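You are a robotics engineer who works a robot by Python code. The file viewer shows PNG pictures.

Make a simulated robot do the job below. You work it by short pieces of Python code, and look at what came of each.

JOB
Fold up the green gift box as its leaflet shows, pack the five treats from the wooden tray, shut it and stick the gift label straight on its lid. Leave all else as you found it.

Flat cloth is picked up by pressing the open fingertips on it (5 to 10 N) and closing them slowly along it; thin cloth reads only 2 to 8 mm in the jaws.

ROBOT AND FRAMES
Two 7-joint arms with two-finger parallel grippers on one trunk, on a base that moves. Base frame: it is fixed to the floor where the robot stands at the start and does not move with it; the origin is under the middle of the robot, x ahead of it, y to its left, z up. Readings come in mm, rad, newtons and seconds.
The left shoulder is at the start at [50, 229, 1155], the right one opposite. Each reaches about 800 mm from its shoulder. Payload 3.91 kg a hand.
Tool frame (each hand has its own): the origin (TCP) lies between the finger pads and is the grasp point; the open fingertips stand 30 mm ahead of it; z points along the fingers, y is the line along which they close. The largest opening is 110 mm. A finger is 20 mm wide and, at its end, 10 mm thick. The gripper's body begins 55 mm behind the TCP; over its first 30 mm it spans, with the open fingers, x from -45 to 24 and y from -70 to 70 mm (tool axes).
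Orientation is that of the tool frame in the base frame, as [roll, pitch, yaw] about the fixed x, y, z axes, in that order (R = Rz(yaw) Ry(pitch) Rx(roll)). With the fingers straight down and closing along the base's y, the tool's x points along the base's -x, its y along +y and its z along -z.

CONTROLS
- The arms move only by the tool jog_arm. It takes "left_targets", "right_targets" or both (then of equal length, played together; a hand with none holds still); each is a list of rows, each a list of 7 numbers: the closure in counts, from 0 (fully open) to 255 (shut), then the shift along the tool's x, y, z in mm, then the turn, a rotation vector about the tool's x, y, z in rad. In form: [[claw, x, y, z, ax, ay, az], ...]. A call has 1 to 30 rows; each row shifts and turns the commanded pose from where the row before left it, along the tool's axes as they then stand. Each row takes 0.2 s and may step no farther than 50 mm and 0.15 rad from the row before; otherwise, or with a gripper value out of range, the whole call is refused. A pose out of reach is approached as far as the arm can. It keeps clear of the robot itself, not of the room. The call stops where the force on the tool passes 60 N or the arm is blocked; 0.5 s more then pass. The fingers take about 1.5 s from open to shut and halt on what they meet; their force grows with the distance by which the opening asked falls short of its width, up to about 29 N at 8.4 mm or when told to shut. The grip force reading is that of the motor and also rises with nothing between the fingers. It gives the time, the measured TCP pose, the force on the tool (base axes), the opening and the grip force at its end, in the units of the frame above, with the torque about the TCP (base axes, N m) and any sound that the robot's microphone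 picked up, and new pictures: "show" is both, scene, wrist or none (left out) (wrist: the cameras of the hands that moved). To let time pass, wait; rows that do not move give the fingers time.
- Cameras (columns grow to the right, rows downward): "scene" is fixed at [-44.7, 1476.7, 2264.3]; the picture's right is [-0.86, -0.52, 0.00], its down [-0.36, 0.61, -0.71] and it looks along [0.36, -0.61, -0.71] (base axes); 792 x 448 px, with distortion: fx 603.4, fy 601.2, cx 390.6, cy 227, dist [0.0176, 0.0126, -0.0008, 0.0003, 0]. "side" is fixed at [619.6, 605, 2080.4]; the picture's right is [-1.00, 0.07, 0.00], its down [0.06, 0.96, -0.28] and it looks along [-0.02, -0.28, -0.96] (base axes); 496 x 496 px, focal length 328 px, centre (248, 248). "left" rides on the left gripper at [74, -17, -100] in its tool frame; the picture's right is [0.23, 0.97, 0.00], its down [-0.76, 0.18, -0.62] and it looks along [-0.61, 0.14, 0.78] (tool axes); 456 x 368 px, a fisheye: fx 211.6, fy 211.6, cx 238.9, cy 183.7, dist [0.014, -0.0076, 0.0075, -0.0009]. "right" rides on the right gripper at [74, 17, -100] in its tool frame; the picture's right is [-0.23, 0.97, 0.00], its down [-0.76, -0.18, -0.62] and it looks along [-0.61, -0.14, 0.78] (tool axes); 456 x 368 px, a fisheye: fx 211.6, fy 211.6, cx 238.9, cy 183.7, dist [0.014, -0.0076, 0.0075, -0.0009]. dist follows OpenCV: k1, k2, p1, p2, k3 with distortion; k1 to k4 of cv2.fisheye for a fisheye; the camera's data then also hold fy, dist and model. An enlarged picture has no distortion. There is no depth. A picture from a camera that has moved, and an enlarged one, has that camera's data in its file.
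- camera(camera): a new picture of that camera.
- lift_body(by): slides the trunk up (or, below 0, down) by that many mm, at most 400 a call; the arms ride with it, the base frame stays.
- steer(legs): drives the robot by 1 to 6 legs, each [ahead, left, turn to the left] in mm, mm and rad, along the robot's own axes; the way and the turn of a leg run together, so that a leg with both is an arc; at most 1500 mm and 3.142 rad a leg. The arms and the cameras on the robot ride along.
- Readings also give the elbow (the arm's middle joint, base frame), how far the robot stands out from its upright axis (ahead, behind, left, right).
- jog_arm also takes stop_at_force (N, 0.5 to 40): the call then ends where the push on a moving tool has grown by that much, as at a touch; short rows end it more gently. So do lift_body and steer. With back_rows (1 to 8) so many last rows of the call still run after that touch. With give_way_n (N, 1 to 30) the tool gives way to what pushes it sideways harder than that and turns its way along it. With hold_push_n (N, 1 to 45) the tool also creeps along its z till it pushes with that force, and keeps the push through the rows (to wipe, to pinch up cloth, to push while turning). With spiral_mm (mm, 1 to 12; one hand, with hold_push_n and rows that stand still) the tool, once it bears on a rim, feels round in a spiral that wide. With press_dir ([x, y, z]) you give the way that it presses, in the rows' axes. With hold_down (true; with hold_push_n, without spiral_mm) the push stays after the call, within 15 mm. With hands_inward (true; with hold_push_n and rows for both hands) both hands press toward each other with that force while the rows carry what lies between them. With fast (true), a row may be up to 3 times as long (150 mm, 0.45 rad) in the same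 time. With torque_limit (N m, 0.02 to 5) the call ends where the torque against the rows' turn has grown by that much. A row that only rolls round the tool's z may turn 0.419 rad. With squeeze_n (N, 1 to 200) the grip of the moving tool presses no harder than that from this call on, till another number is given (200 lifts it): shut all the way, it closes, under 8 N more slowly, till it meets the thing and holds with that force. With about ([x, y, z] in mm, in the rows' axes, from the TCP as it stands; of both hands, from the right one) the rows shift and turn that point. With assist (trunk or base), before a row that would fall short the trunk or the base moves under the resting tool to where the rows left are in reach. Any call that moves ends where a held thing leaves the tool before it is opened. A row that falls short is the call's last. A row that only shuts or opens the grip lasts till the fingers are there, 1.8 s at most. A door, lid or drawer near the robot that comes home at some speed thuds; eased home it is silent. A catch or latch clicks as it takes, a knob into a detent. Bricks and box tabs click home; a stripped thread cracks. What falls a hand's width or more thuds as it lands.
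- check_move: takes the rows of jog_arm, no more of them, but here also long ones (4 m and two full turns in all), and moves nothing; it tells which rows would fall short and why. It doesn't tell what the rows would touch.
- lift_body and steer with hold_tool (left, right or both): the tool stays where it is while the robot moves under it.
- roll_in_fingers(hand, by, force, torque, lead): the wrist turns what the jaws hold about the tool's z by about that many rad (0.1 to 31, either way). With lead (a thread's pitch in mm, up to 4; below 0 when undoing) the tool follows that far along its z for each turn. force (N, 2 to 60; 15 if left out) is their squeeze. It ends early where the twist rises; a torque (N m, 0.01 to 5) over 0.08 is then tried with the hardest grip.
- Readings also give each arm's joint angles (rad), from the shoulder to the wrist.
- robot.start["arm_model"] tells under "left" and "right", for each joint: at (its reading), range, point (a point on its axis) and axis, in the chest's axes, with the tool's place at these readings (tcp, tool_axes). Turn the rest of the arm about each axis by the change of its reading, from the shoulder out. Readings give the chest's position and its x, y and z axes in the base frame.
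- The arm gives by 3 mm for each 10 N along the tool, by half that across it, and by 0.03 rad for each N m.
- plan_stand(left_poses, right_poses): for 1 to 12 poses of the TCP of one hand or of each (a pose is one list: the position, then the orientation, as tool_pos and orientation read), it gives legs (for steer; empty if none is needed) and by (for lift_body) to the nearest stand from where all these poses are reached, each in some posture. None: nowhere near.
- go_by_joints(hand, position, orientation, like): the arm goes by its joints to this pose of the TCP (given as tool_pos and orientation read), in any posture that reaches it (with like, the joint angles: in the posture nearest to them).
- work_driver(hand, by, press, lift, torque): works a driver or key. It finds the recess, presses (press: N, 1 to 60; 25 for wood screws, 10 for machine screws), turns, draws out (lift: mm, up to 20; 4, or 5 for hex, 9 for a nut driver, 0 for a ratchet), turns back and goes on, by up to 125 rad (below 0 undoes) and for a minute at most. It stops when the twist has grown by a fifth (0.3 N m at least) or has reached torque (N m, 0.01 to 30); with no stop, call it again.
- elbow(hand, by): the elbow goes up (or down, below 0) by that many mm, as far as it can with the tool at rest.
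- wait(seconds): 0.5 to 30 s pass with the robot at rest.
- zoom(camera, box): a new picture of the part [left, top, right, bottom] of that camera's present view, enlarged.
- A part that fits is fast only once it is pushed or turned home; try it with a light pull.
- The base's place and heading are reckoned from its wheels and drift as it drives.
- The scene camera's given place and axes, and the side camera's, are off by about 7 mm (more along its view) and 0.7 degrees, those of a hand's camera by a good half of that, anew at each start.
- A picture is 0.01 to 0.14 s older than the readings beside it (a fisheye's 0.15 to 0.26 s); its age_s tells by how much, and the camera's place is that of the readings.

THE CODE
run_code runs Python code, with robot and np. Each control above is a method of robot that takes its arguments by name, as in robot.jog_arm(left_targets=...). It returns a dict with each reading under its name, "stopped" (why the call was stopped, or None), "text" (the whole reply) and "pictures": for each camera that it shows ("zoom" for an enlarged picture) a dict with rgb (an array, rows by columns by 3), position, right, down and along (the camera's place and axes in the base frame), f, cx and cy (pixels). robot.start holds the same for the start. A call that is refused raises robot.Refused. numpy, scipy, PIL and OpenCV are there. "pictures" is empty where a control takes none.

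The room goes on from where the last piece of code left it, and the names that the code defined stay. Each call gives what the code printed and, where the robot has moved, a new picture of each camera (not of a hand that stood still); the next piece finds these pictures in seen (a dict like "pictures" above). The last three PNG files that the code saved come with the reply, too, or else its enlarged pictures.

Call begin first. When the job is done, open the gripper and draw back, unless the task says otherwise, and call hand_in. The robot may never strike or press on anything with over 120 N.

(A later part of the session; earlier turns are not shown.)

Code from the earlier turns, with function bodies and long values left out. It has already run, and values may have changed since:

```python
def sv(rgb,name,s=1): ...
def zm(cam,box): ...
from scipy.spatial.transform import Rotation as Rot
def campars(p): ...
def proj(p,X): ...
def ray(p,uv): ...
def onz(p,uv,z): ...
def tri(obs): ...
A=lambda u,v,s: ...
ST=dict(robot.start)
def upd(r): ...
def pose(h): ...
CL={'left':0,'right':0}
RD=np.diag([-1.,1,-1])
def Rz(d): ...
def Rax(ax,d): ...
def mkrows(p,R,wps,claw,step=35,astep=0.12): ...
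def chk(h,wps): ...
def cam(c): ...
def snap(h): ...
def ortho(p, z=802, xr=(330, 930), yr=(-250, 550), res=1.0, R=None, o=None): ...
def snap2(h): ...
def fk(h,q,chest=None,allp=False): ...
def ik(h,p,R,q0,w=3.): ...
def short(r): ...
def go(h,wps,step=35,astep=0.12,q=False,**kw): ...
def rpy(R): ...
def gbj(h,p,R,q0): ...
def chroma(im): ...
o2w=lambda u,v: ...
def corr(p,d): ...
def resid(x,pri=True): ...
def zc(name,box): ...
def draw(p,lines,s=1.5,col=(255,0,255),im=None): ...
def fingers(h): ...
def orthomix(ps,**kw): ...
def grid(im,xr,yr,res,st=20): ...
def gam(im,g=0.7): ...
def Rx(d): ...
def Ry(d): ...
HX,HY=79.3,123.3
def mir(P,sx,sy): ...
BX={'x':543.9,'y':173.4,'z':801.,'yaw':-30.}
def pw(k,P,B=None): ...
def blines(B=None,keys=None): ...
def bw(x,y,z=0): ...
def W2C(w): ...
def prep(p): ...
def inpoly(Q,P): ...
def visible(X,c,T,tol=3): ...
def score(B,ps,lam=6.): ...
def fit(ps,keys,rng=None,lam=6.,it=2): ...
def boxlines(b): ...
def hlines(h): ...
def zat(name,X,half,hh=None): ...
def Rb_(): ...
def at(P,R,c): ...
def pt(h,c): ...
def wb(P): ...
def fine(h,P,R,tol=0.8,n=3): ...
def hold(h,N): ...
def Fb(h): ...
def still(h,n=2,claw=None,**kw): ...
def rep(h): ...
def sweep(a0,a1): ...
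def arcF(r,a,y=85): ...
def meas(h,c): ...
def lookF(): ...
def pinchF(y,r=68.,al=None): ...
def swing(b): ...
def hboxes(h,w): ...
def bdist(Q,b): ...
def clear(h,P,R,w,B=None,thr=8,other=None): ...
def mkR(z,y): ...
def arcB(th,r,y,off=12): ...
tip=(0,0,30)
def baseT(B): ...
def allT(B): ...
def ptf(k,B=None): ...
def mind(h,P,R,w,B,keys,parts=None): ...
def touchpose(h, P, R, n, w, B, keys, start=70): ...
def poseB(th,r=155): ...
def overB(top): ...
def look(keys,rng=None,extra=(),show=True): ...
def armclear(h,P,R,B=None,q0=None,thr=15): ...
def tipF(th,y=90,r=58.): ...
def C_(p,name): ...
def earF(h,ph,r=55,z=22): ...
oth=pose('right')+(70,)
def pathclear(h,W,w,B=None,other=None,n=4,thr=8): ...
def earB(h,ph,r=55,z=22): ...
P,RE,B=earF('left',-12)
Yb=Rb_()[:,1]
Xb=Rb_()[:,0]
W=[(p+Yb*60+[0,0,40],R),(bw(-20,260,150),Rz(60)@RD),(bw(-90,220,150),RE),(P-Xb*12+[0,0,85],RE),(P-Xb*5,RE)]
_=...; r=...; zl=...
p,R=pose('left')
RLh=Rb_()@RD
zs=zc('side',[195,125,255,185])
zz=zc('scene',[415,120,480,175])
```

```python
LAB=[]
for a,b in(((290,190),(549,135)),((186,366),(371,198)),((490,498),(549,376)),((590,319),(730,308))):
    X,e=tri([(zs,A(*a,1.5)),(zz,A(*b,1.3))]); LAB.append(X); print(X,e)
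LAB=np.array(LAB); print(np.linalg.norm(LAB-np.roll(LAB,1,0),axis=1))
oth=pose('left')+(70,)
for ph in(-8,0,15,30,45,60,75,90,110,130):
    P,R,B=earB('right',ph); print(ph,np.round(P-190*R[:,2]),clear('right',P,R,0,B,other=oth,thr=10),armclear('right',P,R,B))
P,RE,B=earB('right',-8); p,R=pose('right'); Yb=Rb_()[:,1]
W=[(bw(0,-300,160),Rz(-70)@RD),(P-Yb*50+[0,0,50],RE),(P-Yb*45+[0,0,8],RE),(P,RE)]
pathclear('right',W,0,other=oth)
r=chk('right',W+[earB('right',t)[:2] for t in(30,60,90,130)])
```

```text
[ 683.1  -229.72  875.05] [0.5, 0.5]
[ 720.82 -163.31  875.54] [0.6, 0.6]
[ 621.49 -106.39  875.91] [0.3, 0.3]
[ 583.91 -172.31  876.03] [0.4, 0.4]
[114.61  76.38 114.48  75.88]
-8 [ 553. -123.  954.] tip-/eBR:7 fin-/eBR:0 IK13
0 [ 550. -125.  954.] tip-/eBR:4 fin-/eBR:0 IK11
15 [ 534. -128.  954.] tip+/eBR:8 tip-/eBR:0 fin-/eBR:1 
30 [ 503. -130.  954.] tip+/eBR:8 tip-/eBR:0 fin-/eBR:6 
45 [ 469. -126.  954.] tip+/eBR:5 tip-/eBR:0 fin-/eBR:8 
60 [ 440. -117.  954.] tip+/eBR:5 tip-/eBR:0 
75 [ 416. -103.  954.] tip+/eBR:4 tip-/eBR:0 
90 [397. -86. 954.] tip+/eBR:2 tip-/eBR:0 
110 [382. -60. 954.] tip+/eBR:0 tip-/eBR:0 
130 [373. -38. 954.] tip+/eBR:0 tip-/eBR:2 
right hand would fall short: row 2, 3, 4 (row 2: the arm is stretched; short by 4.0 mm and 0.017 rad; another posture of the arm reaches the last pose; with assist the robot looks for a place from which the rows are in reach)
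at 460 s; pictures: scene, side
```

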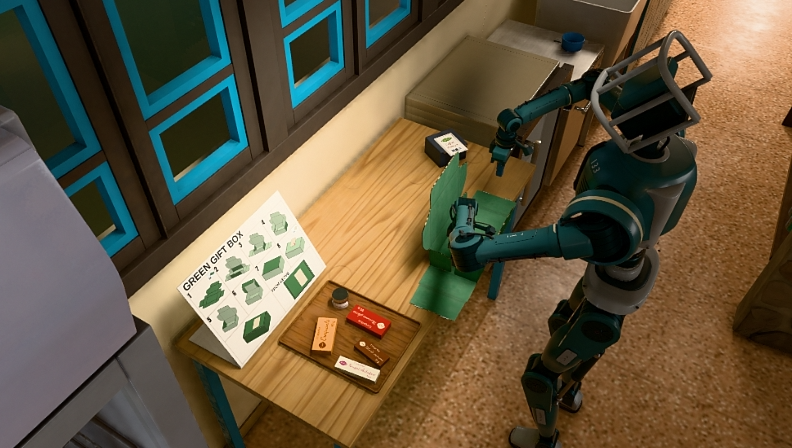

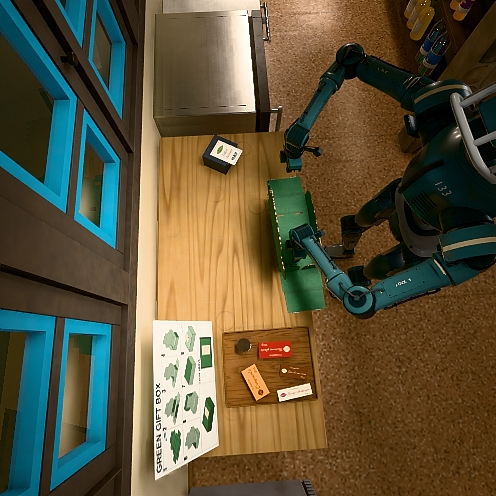

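```python
def unhold(h,dz=15):
    p,R=pose(h); go(h,[(p+[0,0,dz+9],R)],q=True)
unhold('left',85); upd(robot.lift_body(by=-60))
go('left',[(bw(12,45,43),RLh)],q=True); fine('left',bw(12,45,43),RLh); hold('left',24); oth=pose('left')+(70,)
W=[(bw(0,-300,160),Rz(-70)@RD),(P-Yb*40+[-10,0,55],RE),(P-Yb*36+[0,0,8],RE),(P,RE)]
pathclear('right',W,0,other=oth)
r=chk('right',W+[earB('right',t)[:2] for t in(30,60,90,130)])
if 'every row' in r['text']:
    go('right',W[:3]); fine('right',*W[2]); r=go('right',W[3:],step=12,stop_at_force=4)
    if not short(r):
        r=go('right',[earB('right',t)[:2] for t in list(range(0,121,10))+[126,130]],step=15,stop_at_force=8)
        go('right',[earB('right',t)[:2] for t in(120,105,90,75,60)],step=15); upd(robot.wait(seconds=0.7))
        zr=zc('right',[130,20,350,220]); _=look(['eBR','B'],{'eBR':(50,130,3)},extra=[zr],show=False); sv(draw(zr,blines(),1.8),'a.png'); sv(draw(_[0],blines(),1.5),'b.png')
```

```text
left p [405.7 259.4 833.3] z [0.0, -0.0, -1.0] y [-0.06, 1.0, -0.0] F [0.5 0.2 1. ] w 70.4 g 0.0 | stopped in row 5 (left hand): touch
left p [405.6 259.2 833. ] z [0.0, 0.0, -1.0] y [-0.06, 1.0, 0.0] F [-2.8  5.3 23.1] w 70.5 g 0.5 | 
every row is in reach
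right p [522.9 -10.4 845.9] z [-0.17, 0.78, -0.6] y [0.98, 0.21, 0.0] F [0.  0.5 0.3] w 0.1 g 22.4 | 
right p [521.1  26.8 839.8] z [-0.17, 0.78, -0.6] y [0.98, 0.21, -0.0] F [ 0.8 -0.4 -1. ] w 0.1 g 22.9 | 
right p [427.5 102.6 841.9] z [0.29, 0.75, -0.6] y [0.93, -0.36, 0.0] F [ 0.1 -1.5 -0.7] w 0.1 g 22.0 | 
right p [443.5  35.9 839.4] z [0.03, 0.8, -0.6] y [1.0, -0.03, 0.0] F [ 0.6 -0.1 -0.3] w 0.1 g 23.3 | 
{'eBR': 87.4, 'B': 85.9}
at 486 s; pictures: scene, right, side, a.png, b.png
```

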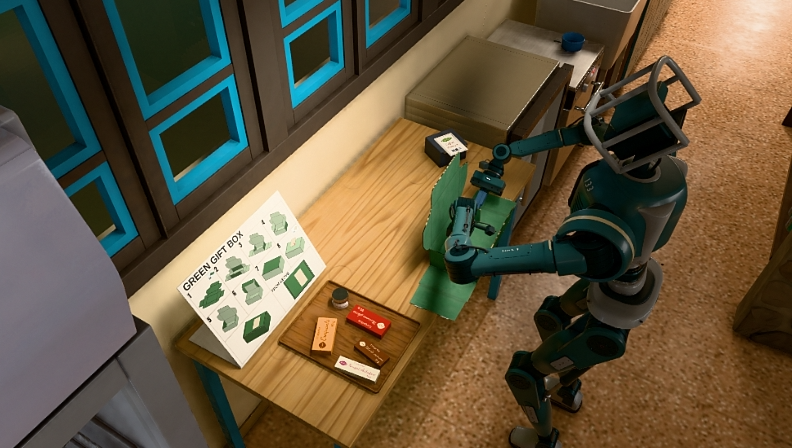

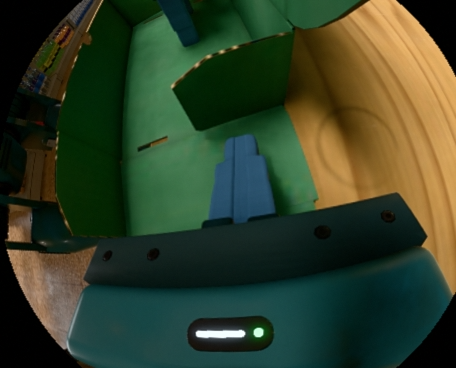

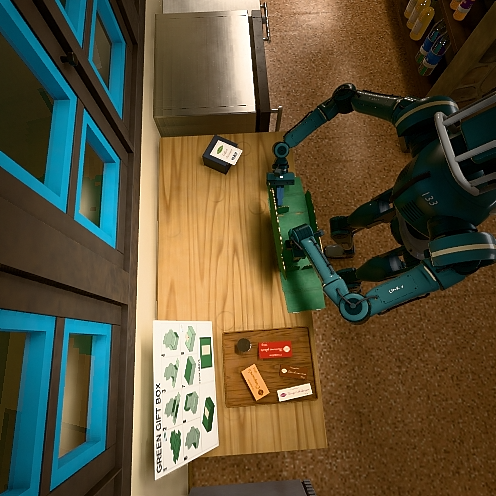

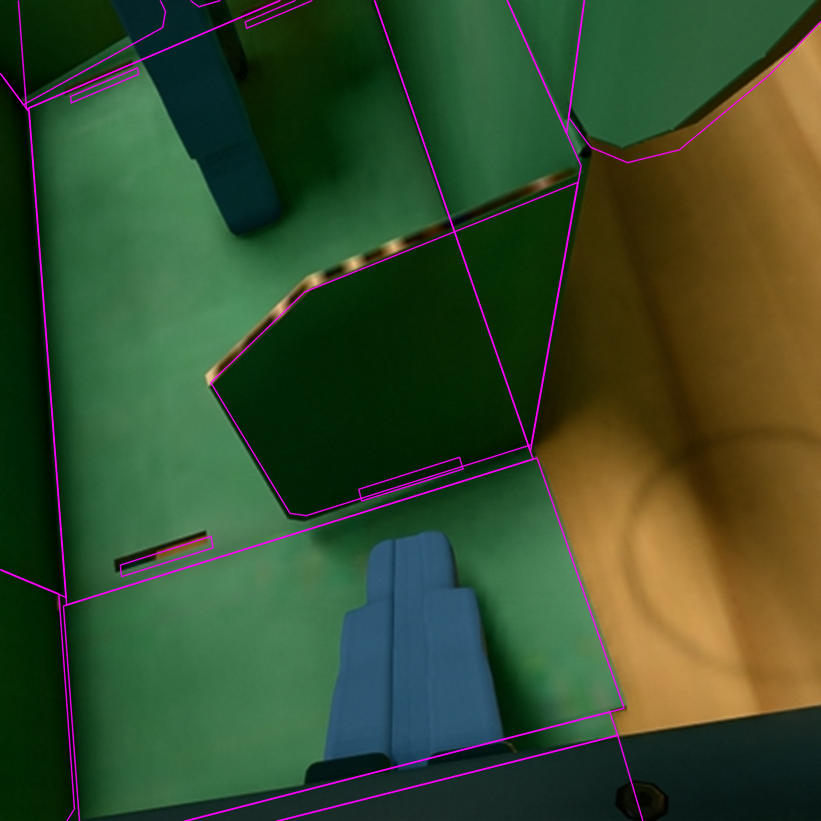

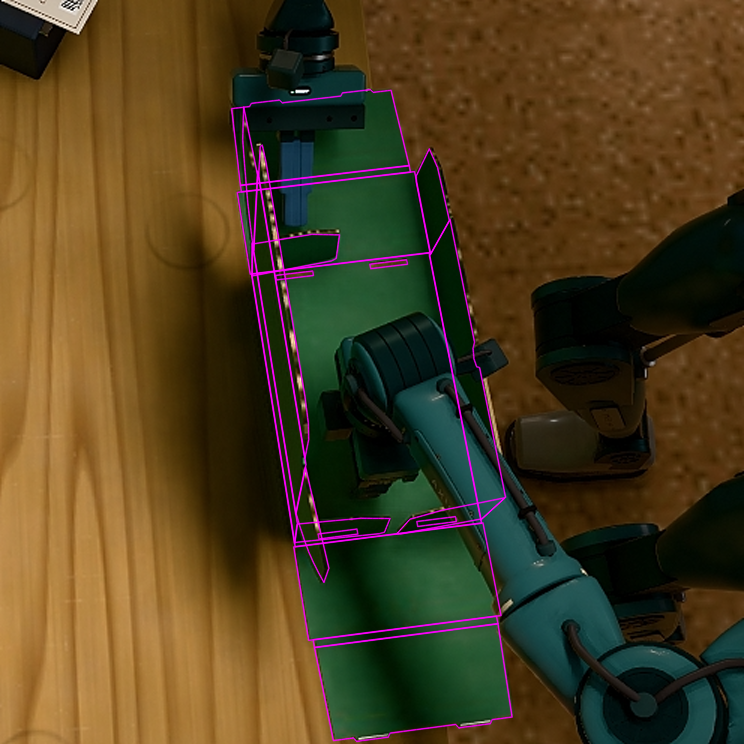

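```python
p,R=pose('right'); P,RE,B=earF('right',-12); Yb=Rb_()[:,1]; Xb=Rb_()[:,0]
W=[(p-Yb*60+[0,0,40],R),(bw(-20,-260,140),Rz(-60)@RD),(bw(-80,-220,140),RE),(P-Xb*12+[0,0,80],RE),(P-Xb*5,RE)]
pathclear('right',W,0,other=oth)
for ph in(90,110,130):
    P_,R_,B=earF('right',ph); print(ph,clear('right',P_,R_,0,B,other=oth))
r=chk('right',W+[earF('right',t)[:2] for t in(30,60,90,135)])
if 'every row' in r['text']:
    go('right',W[:4]); fine('right',*W[3]); r=go('right',W[4:],step=12,stop_at_force=4)
    if not short(r):
        r=go('right',[earF('right',t)[:2] for t in list(range(-10,121,10))+[126,131]],step=15,stop_at_force=8)
        go('right',[earF('right',t)[:2] for t in(120,105,90,75,60)],step=15); upd(robot.wait(seconds=0.7))
        zr=zc('right',[110,0,370,220]); _=look(['eFR','F','B','eBR'],{'eFR':(50,130,3)},extra=[zr],show=False); sv(draw(zr,blines(),1.8),'a.png'); sv(draw(_[0],blines(),1.5),'b.png')
```

```text
90 tip+/eFR:0 fin+/eFR:2
110 tip+/eFR:0 fin+/eFR:3
130 tip+/eFR:0 tip-/eFR:8 fin+/eFR:3
every row is in reach
right p [284.7  35.2 928.8] z [0.34, -0.05, -0.94] y [-0.04, 1.0, -0.07] F [ 0.5 -0.1  0.6] w 0.1 g 22.7 | 
right p [289.   37.5 850. ] z [0.34, -0.05, -0.94] y [-0.04, 1.0, -0.07] F [ 0.3  1.1 -0.7] w 0.1 g 22.4 | 
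right p [379.6 112.  849.9] z [-0.24, 0.24, -0.94] y [-0.35, 0.88, 0.31] F [-0.5 -1.1  0.2] w 0.1 g 22.9 | 
right p [363.9  44.7 852.3] z [0.15, 0.31, -0.94] y [-0.11, 0.95, 0.3] F [0.2 0.3 0.7] w 0.1 g 22.6 | 
{'eFR': 85.9, 'F': 87.8, 'B': 85.9, 'eBR': 86.6}
at 507 s; pictures: scene, right, side, a.png, b.png
```

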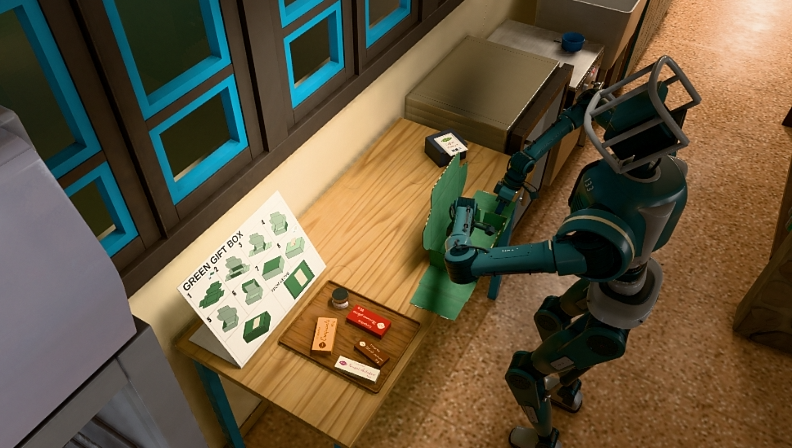

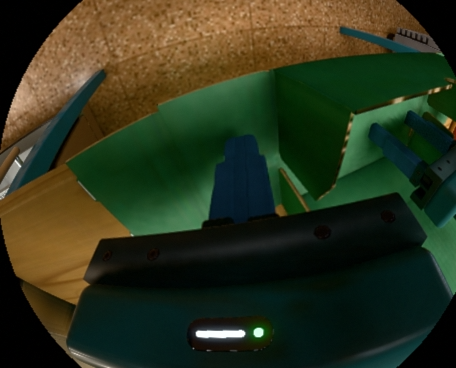

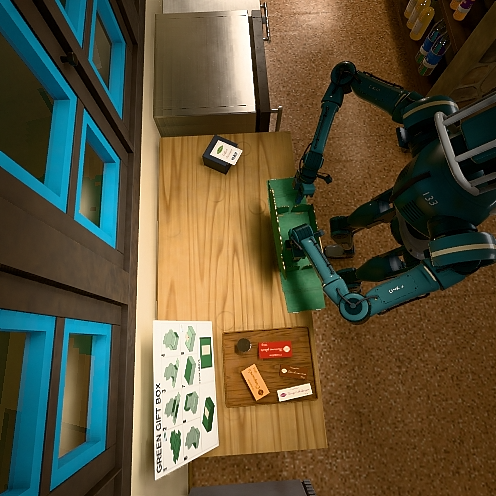

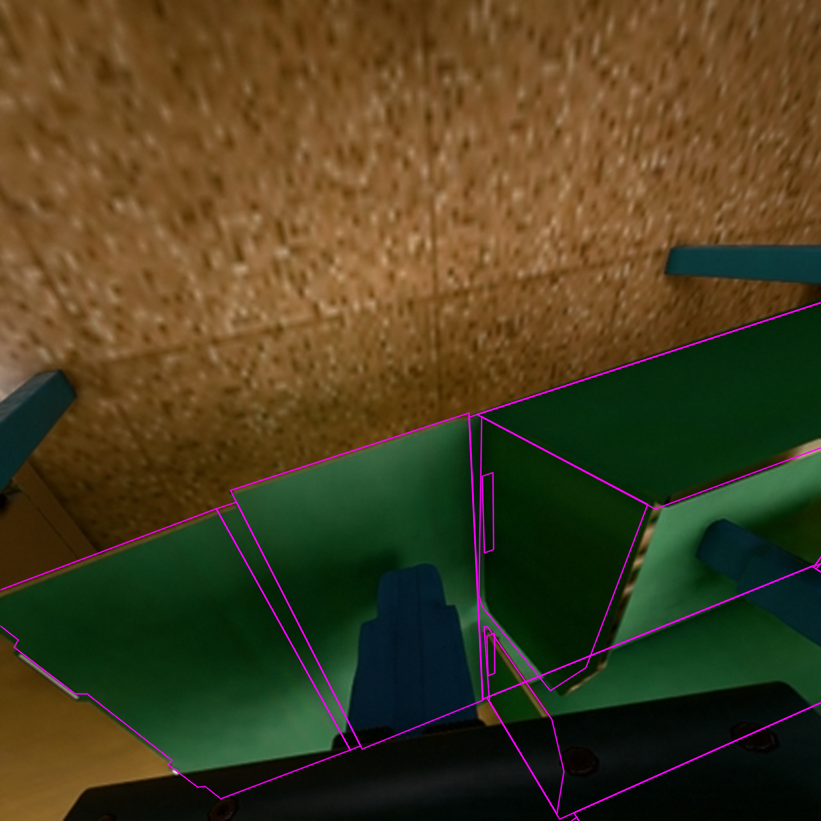

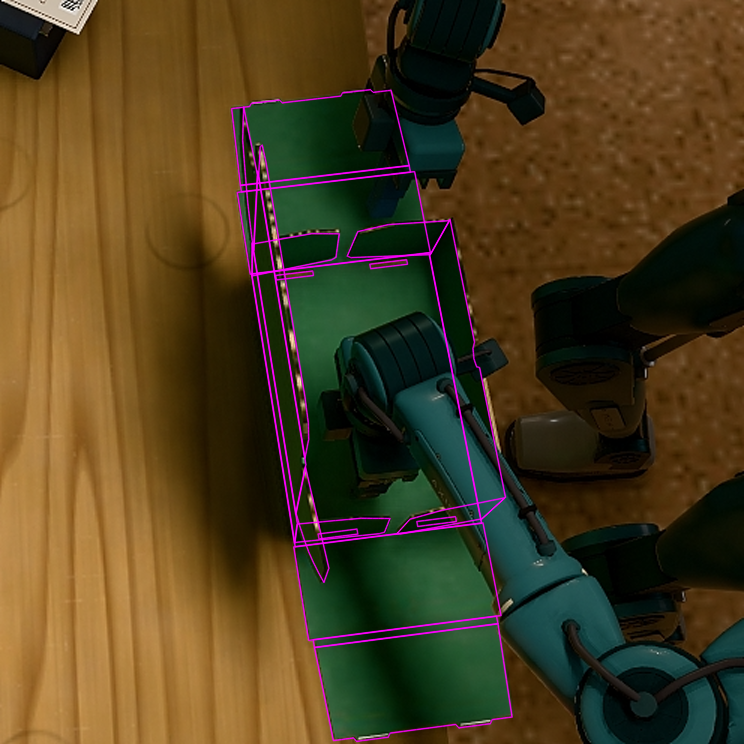

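```python
def sideR(h,al):
    sy=1 if h=='left' else -1; a=np.radians(al); return Rb_()@mkR([0,-sy*np.sin(a),-np.cos(a)],[0,1,0])
def uz(h,x,u,z): return bw(x,(1 if h=='left' else -1)*u,z)
def sideA(h,th,x,s=16.):
    # closed fingers raise the flat side flap to th
    sy=1 if h=='left' else -1; n='L' if sy>0 else 'R'; al=30.; a=np.radians(th); b=np.radians(al); L=161.7
    e=np.array([np.cos(a),np.sin(a)]); nn=np.array([np.sin(a),-np.cos(a)]); H=np.array([HY,1.4])
    T=H+L*e+1.4*nn+s*np.array([-np.sin(b),-np.cos(b)]) if th<=90-al else H+(L-s-(th-60)/30*10)*e+1.4*nn
    R=sideR(h,al); return at(uz(h,x,*T),R,(0,-sy*10,30))+(255,),{**BX,'o'+n:th}
def sideB(h,rho,x=0.,r=55.,uo=None):
    sy=1 if h=='left' else -1; n='L' if sy>0 else 'R'; p=np.radians(rho)
    al=np.interp(rho,[0,40,100,140,172,180],[30,25,22,14,0,0]); b=np.radians(al)
    O=np.array([HY-6.4*np.sin(p/2),80.4+6.4*np.cos(p/2)]); e=np.array([-np.sin(p),np.cos(p)]); nn=np.array([np.cos(p),np.sin(p)])
    cl=np.array([np.cos(b),-np.sin(b)]); d=np.array([-np.sin(b),-np.cos(b)])
    k=cl@nn; I=O+r*e+1.4*nn+(10*cl if k>0 else 0)
    if uo is None: uo=np.interp(rho,[55,70,85,100],[150,142,132,125.5])
    w=0. if rho<45 else (uo-I[0])/np.cos(b)
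    M=I+cl*w/2-30*d
    return (uz(h,x,*M),sideR(h,al),255 if w==0 else float(np.clip(255*(1-w/110),0,255))),{**BX,'o'+n:90,'r'+n:rho/2,'i'+n:rho/2},w
h='right'; oth=pose('left')+(70,)
xs=-71.; print(uz(h,xs,285,0))
for th in(0,20,40,60,75,90):
    w,B=sideA(h,th,xs if th<70 else 0); print(th,wb(w[0]),clear(h,w[0],w[1],0,B,other=oth),armclear(h,w[0],w[1],B))
for rho in(0,20,40,50,60,70,80,90,100,110,120,135,150,165,175,180):
    w,B,wd=sideB(h,rho); print(rho,wb(w[0]),round(wd,1),clear(h,w[0],w[1],wd,B,other=oth,thr=5),'|',clear('left',oth[0],oth[1],70,B,thr=10).replace('tip+/base:-1 tip-/base:-1',''))
```

```text
[343.83 -75.14 800.  ]
0 [ -71.   -300.66    7.12] tip+/iR:-1 fin+/iR:6 tip-/table:-2 fin-/table:-6 
20 [ -71.   -291.39   62.51] tip+/iR:-0 fin+/iR:6 
40 [ -71.   -263.73  111.39] tip+/iR:0 fin+/iR:7 
60 [ -71.   -221.02  147.86] tip+/iR:0 fin+/iR:7 
75 [  -0.   -184.73  157.92] tip+/iR:0 fin+/iR:3 
90 [   0.   -148.36  158.08] tip+/iR:0 fin+/iR:7 
0 [   0.   -148.36  162.78] 0.0 tip+/iR:0 | tip+/base:-0 tip-/base:-0 tip+/table:3 tip-/table:3
20 [   0.   -127.42  160.86] 0.0 tip+/iR:0 | tip+/base:-0 tip-/base:-0 tip+/table:3 tip-/table:3
40 [   0.   -108.57  152.41] 0.0 tip+/iR:-0 tip-/iR:5 | tip+/base:-0 tip-/base:-0 tip+/table:3 tip-/table:3
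50 [  -0.   -131.67  131.76] 67.6 tip+/iR:-0 | tip+/base:-0 tip-/base:-0 tip+/table:3 tip-/table:3
60 [  -0.   -127.02  123.52] 71.2 tip+/iR:-0 | tip+/base:-0 tip-/base:-0 tip+/table:3 tip-/table:3
70 [  -0.   -117.17  117.29] 80.2 tip+/iR:-0 | tip+/base:-0 tip-/base:-0 tip+/table:3 tip-/table:3
80 [  -0.   -112.02  108.98] 76.1 tip+/iR:-0 | tip+/base:-0 tip-/base:-0 tip+/table:3 tip-/table:3
90 [  -0.   -108.28  100.36] 71.5 tip-/eFR:3 tip-/eBR:4 tip+/iR:-0 | tip+/base:-0 tip-/base:-0 tip+/table:3 tip-/table:3
100 [  -0.   -105.98   91.73] 66.3 tip-/eFR:-1 tip-/eBR:-0 tip-/oR:1 tip+/iR:-0 | tip+/base:-0 tip-/base:-0 tip+/table:3 tip-/table:3
110 [  -0.   -105.96   83.92] 63.4 tip-/eFR:-1 tip-/eBR:-0 tip-/oR:1 tip+/iR:-0 | tip+/base:-0 tip-/base:-0 tip+/table:3 tip-/table:3
120 [   0.   -106.73   76.73] 59.0 tip-/eFR:-1 tip-/eBR:-0 tip-/oR:1 tip+/iR:-0 | tip+/base:-0 tip-/base:-0 tip+/table:3 tip-/table:3
135 [  -0.   -109.27   67.5 ] 49.7 tip-/eFR:-1 fin-/eFR:5 tip-/eBR:-1 tip-/oR:1 tip+/iR:-0 | tip+/base:-0 tip-/base:-0 tip+/table:3 tip-/table:3
150 [  -0.   -111.97   61.56] 37.6 tip-/eFR:-1 fin-/eFR:3 tip-/eBR:-0 fin-/eBR:4 tip-/oR:1 tip+/iR:-0 | tip+/base:-0 tip-/base:-0 tip+/table:3 tip-/table:3
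165 [  -0.   -115.04   57.78] 24.2 tip-/eFR:-1 fin-/eFR:-0 tip-/eBR:-1 fin-/eBR:1 tip-/oR:1 fin-/oR:2 fin-/rR:4 tip+/iR:-0 | tip+/base:-0 tip-/base:-0 tip+/table:3 tip-/table:3
175 [   0.   -118.11   56.01] 14.8 tip-/eFR:-1 fin-/eFR:-1 tip-/eBR:-1 fin-/eBR:-1 tip-/oR:1 fin-/oR:1 fin+/rR:5 fin-/rR:1 tip+/iR:-0 fin+/iR:2 | tip+/base:-0 tip-/base:-0 tip+/table:3 tip-/table:3
180 [   0.  -120.5   55.4] 10.0 tip-/eFR:-1 fin-/eFR:-1 tip-/eBR:-1 fin-/eBR:-1 tip-/oR:1 fin-/oR:1 fin+/rR:0 fin-/rR:1 tip+/iR:-0 fin+/iR:-0 | tip+/base:-0 tip-/base:-0 tip+/table:3 tip-/table:3
at 507 s; pictures: none, as the robot has not moved
```

```python
def raiseSide(h,xs):
    sy=1 if h=='left' else -1; Yo=Rb_()[:,1]*sy; p,R=pose(h); w0,_=sideA(h,0,xs)
    W=[(p+[0,0,70],R),(w0[0]+Yo*22+[0,0,90],w0[1]),(w0[0]+Yo*22+[0,0,30],w0[1])]
    pathclear(h,W,0,other=oth)
    r=chk(h,W+[sideA(h,t,xs)[0][:2] for t in(0,30,60,75)])
    if 'every row' not in r['text']: return
    go(h,W); fine(h,*W[-1])
    r=go(h,[(w0[0]+Yo*20,w0[1]),(w0[0]+Yo*3,w0[1])],step=6,stop_at_force=4)
    for ths in([0,4,8,12,16,20],[25,30,35,40],[46,52,58,64,70,75]):
        if short(r): break
        r=go(h,[sideA(h,t,xs)[0] for t in ths],step=18,q=True,stop_at_force=8); upd(robot.wait(seconds=0.5)); print(ths[-1],Fb(h))
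raiseSide('right',-71.)
BX['oR']=74; zr=zc('right',[110,0,370,220]); _=look(['oR','iR','B','F'],{'oR':(50,90,2)},extra=[zr],show=False); sv(draw(zr,blines(),1.8),'a.png'); sv(draw(_[0],blines(),1.5),'b.png')
```

```text
seg 2 1.0 tip-/table:6
every row is in reach
right p [ 343.8 -112.6  837.1] z [-0.03, 0.5, -0.87] y [-0.06, 0.87, 0.5] F [-0.7 -0.5  0.4] w 0.1 g 23.3 | 
right p [ 345.5 -110.3  806.3] z [-0.03, 0.5, -0.87] y [-0.05, 0.87, 0.5] F [-0.7 -0.8  0.5] w 0.1 g 22.5 | stopped in row 8 (right hand): touch
{'oR': -12.5, 'iR': 73.9, 'B': 85.3, 'F': 93.1}
at 515 s; pictures: scene, right, side, a.png, b.png
```

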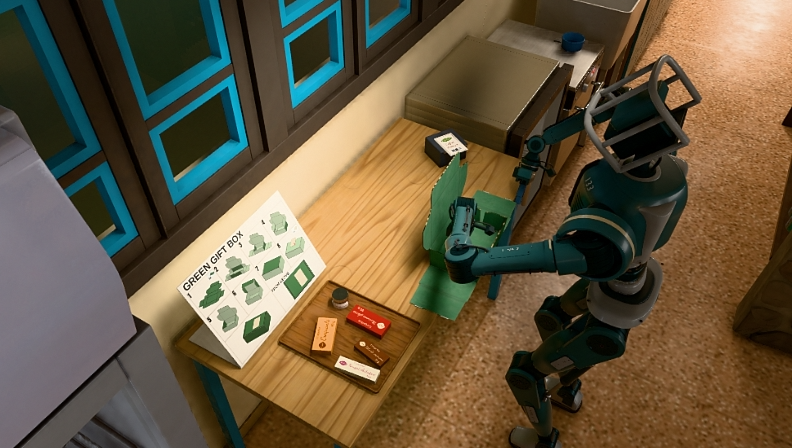

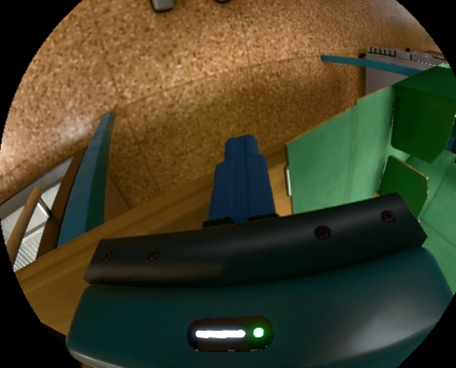

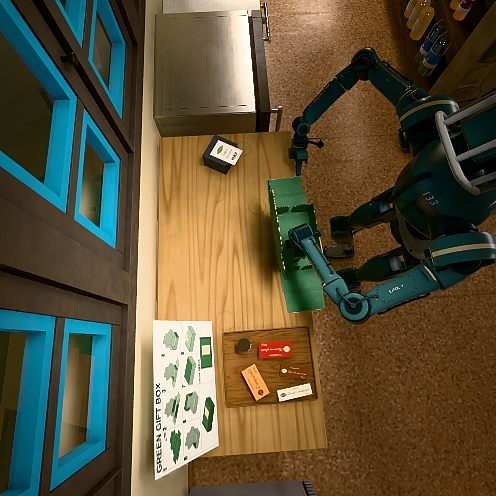

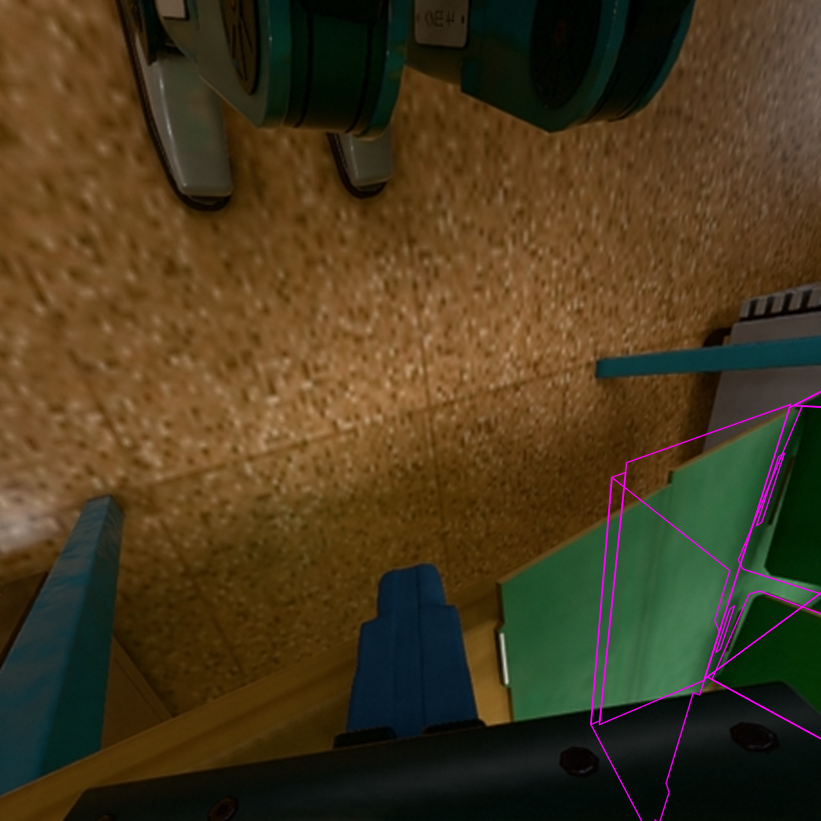

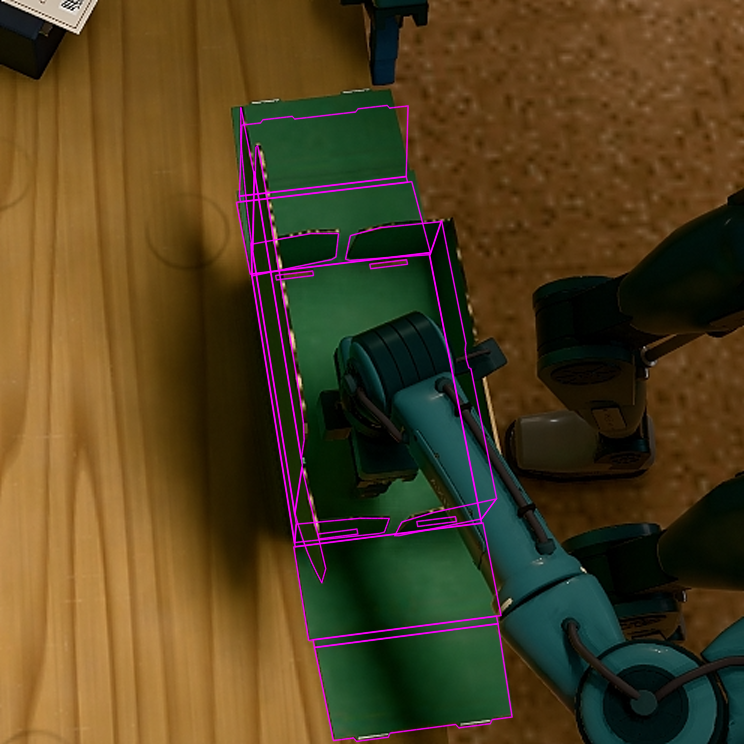

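```python
BX.update(oR=0,iR=0,F=87.8,B=85.8)
xs=-74.; h='right'; Yo=-Rb_()[:,1]; w0,_=sideA(h,0,xs)
r=go(h,[(w0[0]+Yo*22,w0[1])],step=3,q=True); fine(h,w0[0]+Yo*22,w0[1]); rep(h)
r=go(h,[(w0[0]+Yo*3,w0[1])],step=5,stop_at_force=4)
sv(gam(zat('right',pt('right',tip),50)['rgb']),'a.png',1.5)
def liftSide(h,xs):
    for ths in([0,4,8,12,16,20],[25,30,35,40],[46,52,58,64,70,75]):
        r=go(h,[sideA(h,t,xs)[0] for t in ths],step=18,q=True,stop_at_force=8); upd(robot.wait(seconds=0.5)); print(ths[-1],Fb(h))
        if short(r): break
if not short(r): liftSide(h,xs)
```

```text
right p [ 344.2 -113.5  806.5] z [-0.03, 0.5, -0.87] y [-0.05, 0.87, 0.5] F [ 0.1  0.3 -0.2] w 0.1 g 23.1 | 
right p [341.7 -92.1 806.9] z [-0.03, 0.5, -0.86] y [-0.05, 0.86, 0.5] F [ 1.  -0.2 -0.4] w 0.1 g 23.0 | 
20 [-0.71 -3.26  0.6 ]
40 [ 1.02 -1.27 -0.5 ]
75 [ 0.7  -0.04  0.1 ]
at 530 s; pictures: scene, right, side, a.png
```

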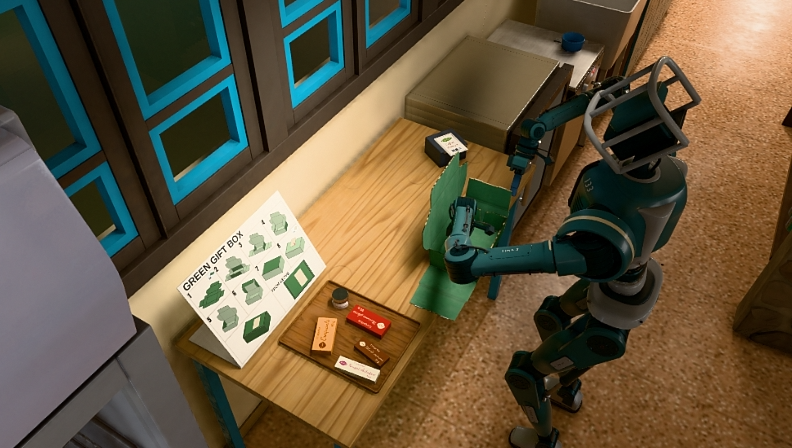

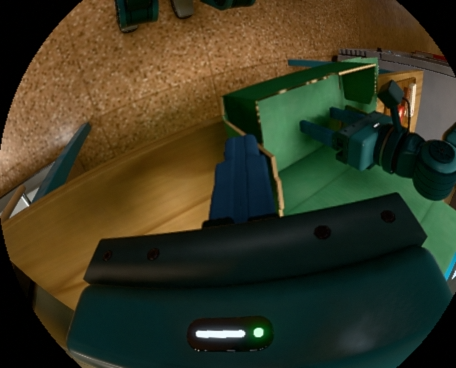

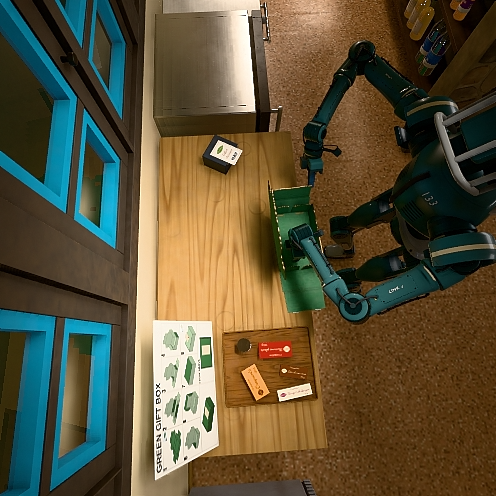

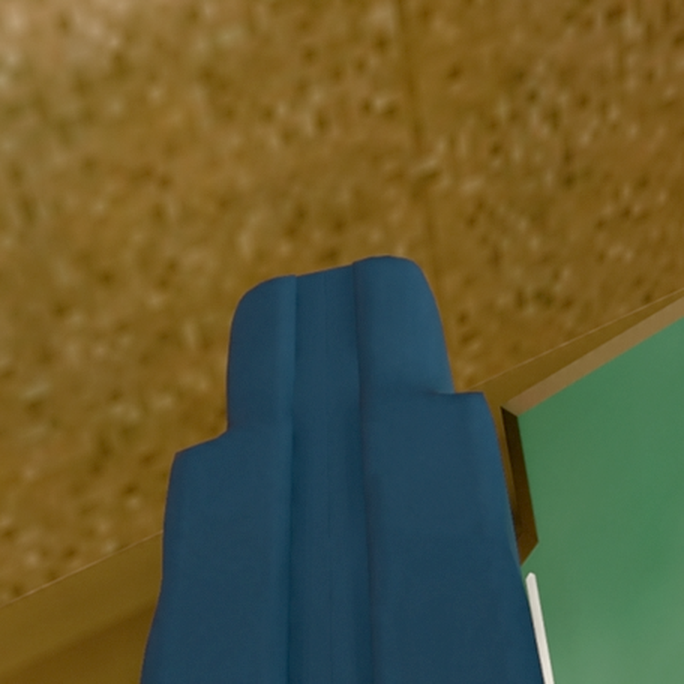

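```python
def viewS(h,keys,rng=None):
    z=zc(h,[120,10,380,225]); zs,zz=look(keys,rng,extra=[z],show=False); sv(np.hstack([gam(z['rgb']),draw(z,blines(),1)]),'a.png',1.8); sv(np.hstack([gam(zs['rgb']),draw(zs,blines(),1)]),'b.png',1.5)
r=go(h,[sideA(h,80,xs)[0],sideA(h,80,0)[0],sideA(h,85,0)[0]],step=12,stop_at_force=6)
for rhos in([0,8,16],[24,32,40]):
    if short(r): break
    r=go(h,[sideB(h,t)[0] for t in rhos],step=10,q=True,stop_at_force=12); upd(robot.wait(seconds=0.5)); print(rhos[-1],Fb(h),Fb('left'))
BX.update(oR=90,rR=20,iR=20,eFR=90,eBR=90); viewS(h,['oR','rR','iR','F','B'])
```

```text
right p [407.   52.8 958.4] z [-0.03, 0.5, -0.87] y [-0.05, 0.87, 0.5] F [ 0.3 -0.2  1.3] w 0.1 g 22.4 | 
16 [ 1.16 -0.67 -0.1 ] [-2.53  4.37 24.3 ]
40 [-1.45 -0.81  1.  ] [-1.34  4.19 24.5 ]
{'oR': 90.8, 'rR': 19.6, 'iR': 21.0, 'F': 87.3, 'B': 85.3}
at 539 s; pictures: scene, right, side, a.png, b.png
```

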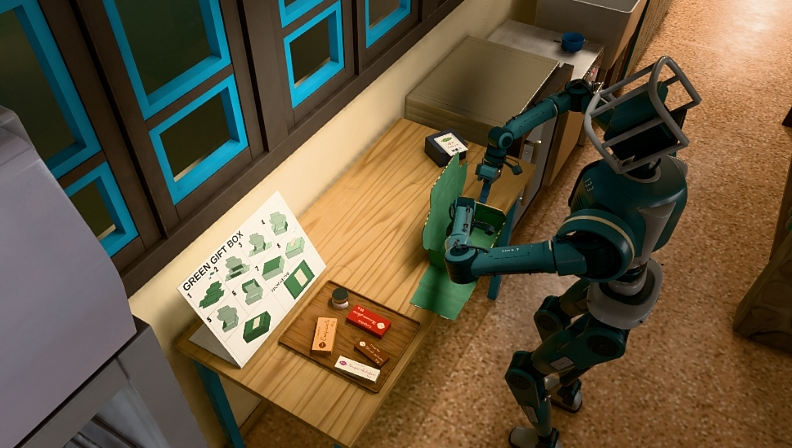

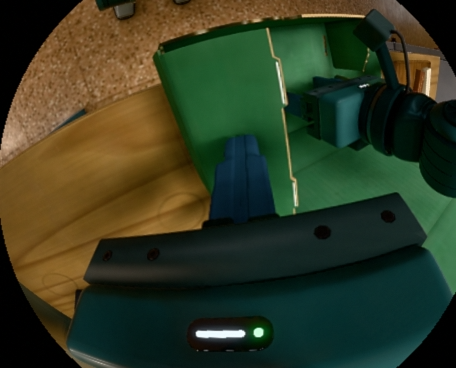

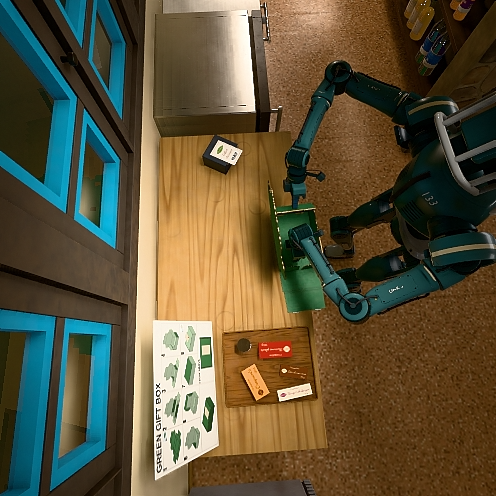

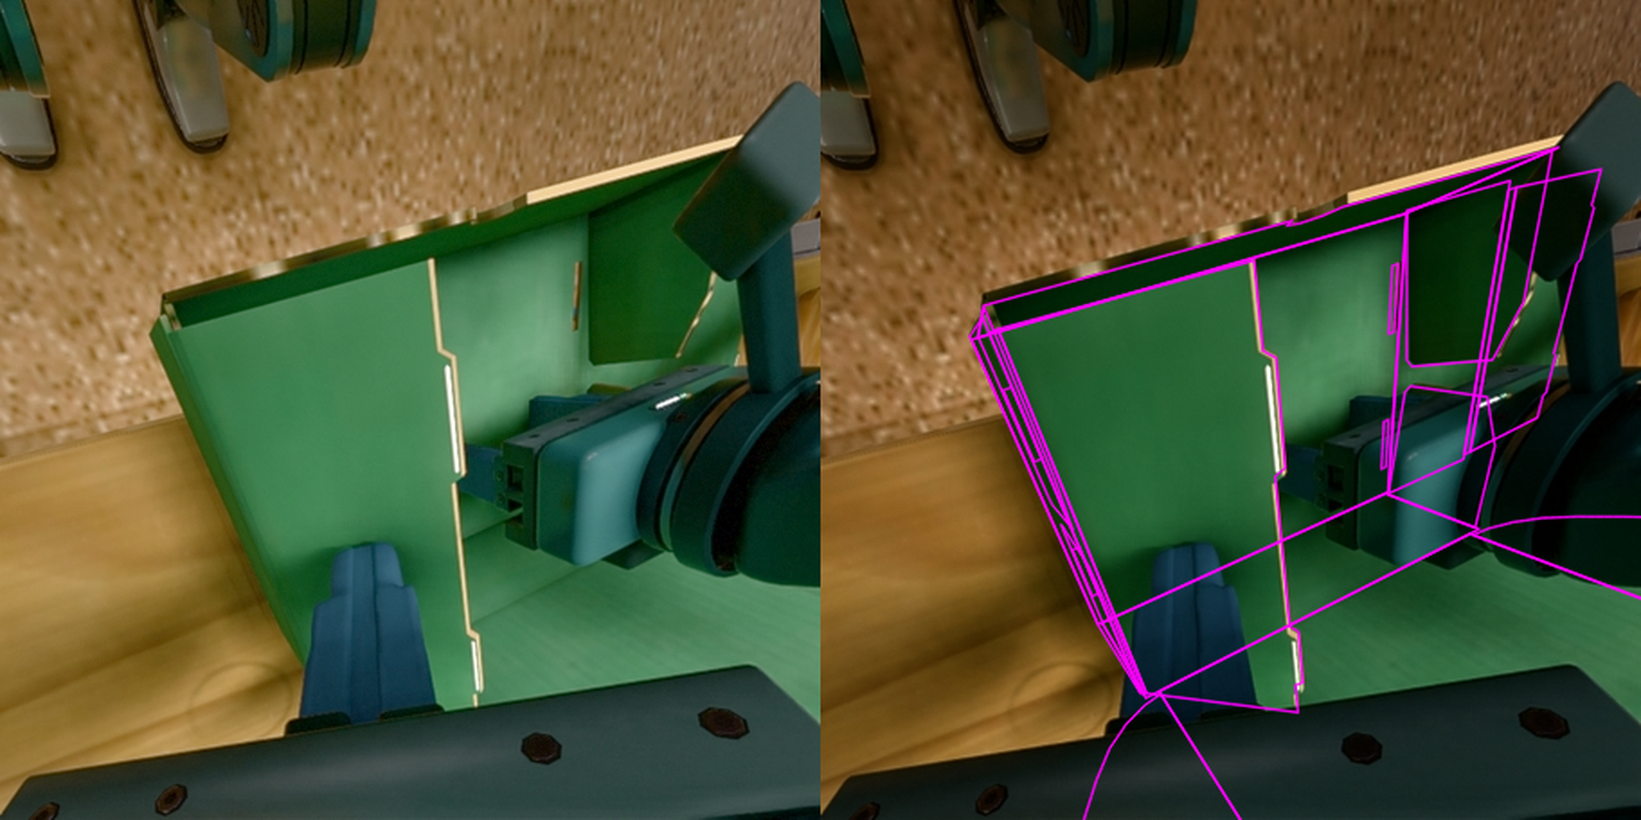

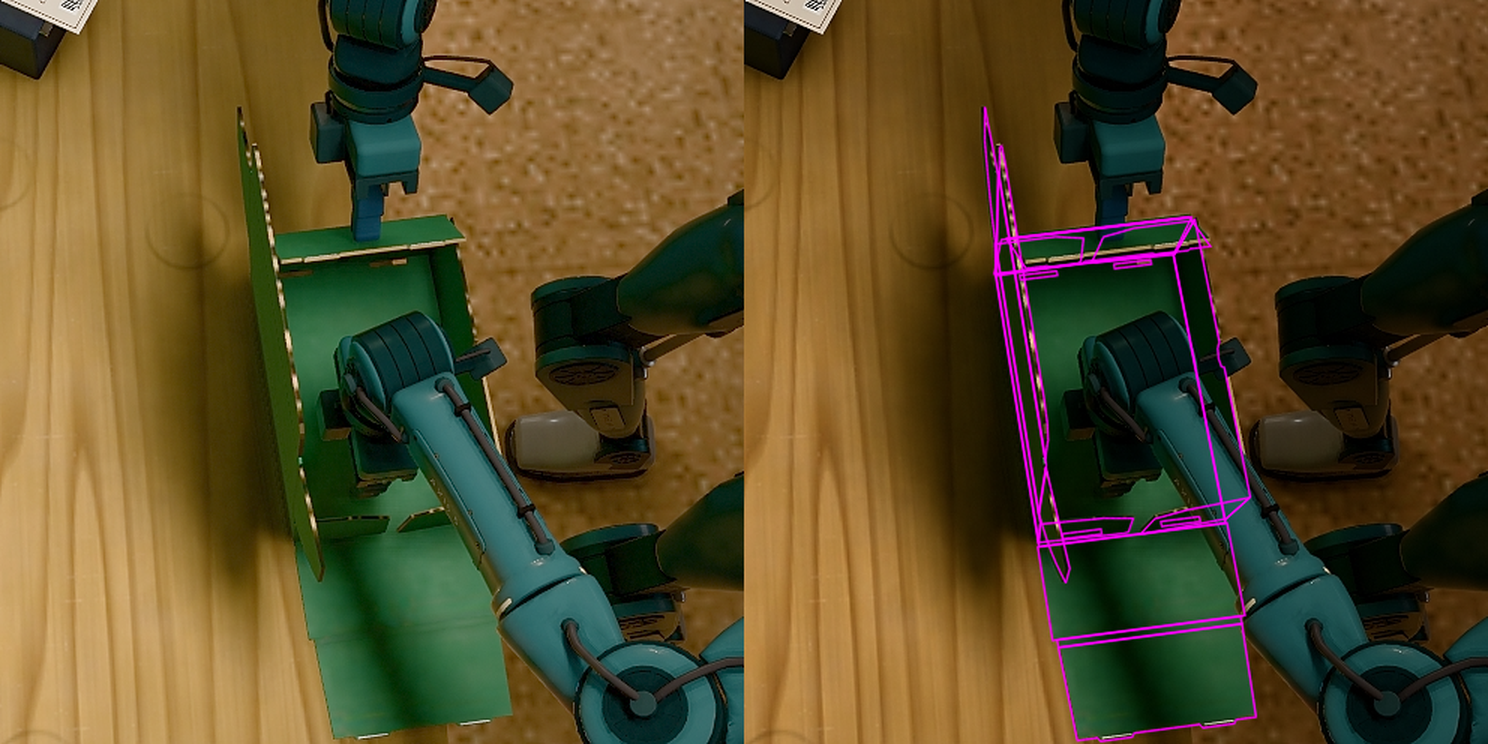

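```python
def rollTo(h,rhos,rows=2,**kw):
    W=[]; p,R=pose(h); c0=CL[h]
    for t in rhos:
        (P,R1,c),B,wd=sideB(h,t,**kw); n=max(rows,int(abs(c-c0)/20))
        rv=Rot.from_matrix(R.T@R1).as_rotvec()
        for f in np.arange(1,n+1)/n: W.append((p+(P-p)*f,R@Rot.from_rotvec(rv*f).as_matrix(),c0+(c-c0)*f))
        p,R,c0=P,R1,c
    r=go(h,W+[W[-1]],step=30,q=True,stop_at_force=15); t=r['text']; upd(robot.wait(seconds=0.5))
    print(rhos[-1],'w want',round(wd,1),'is',ST[h+'_width'],'g',ST[h+'_grasp_force'],'F',Fb(h),'err',wb(pose(h)[0])-wb(P),[l for l in t.split('\n') if 'sound' in l or 'heard' in l or 'click' in l])
    return r
for rhos in([50],[60,70,80],[90,100],[110,120]):
    r=rollTo(h,rhos)
    if short(r): break
BX.update(oR=90,rR=60,iR=60); viewS(h,['oR','rR','iR','F','B'])
```

```text
50 w want 67.6 is 67.7 g 0.4 F [0.23 0.49 3.3 ] err [0.88 4.01 0.24] []
80 w want 76.1 is 75.7 g 0.0 F [-0.63 -2.06  2.3 ] err [-0.78 -3.82 -1.58] []
100 w want 66.3 is 66.4 g 1.4 F [-1.51 -0.11  1.2 ] err [-0.57 -0.25  0.67] []
120 w want 59.0 is 59.0 g 1.1 F [-1.25 -0.82  2.3 ] err [0.51 0.13 0.07] []
{'oR': 89.3, 'rR': 62.0, 'iR': 60.2, 'F': 87.5, 'B': 85.5}
at 547 s; pictures: scene, right, side, a.png, b.png
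```

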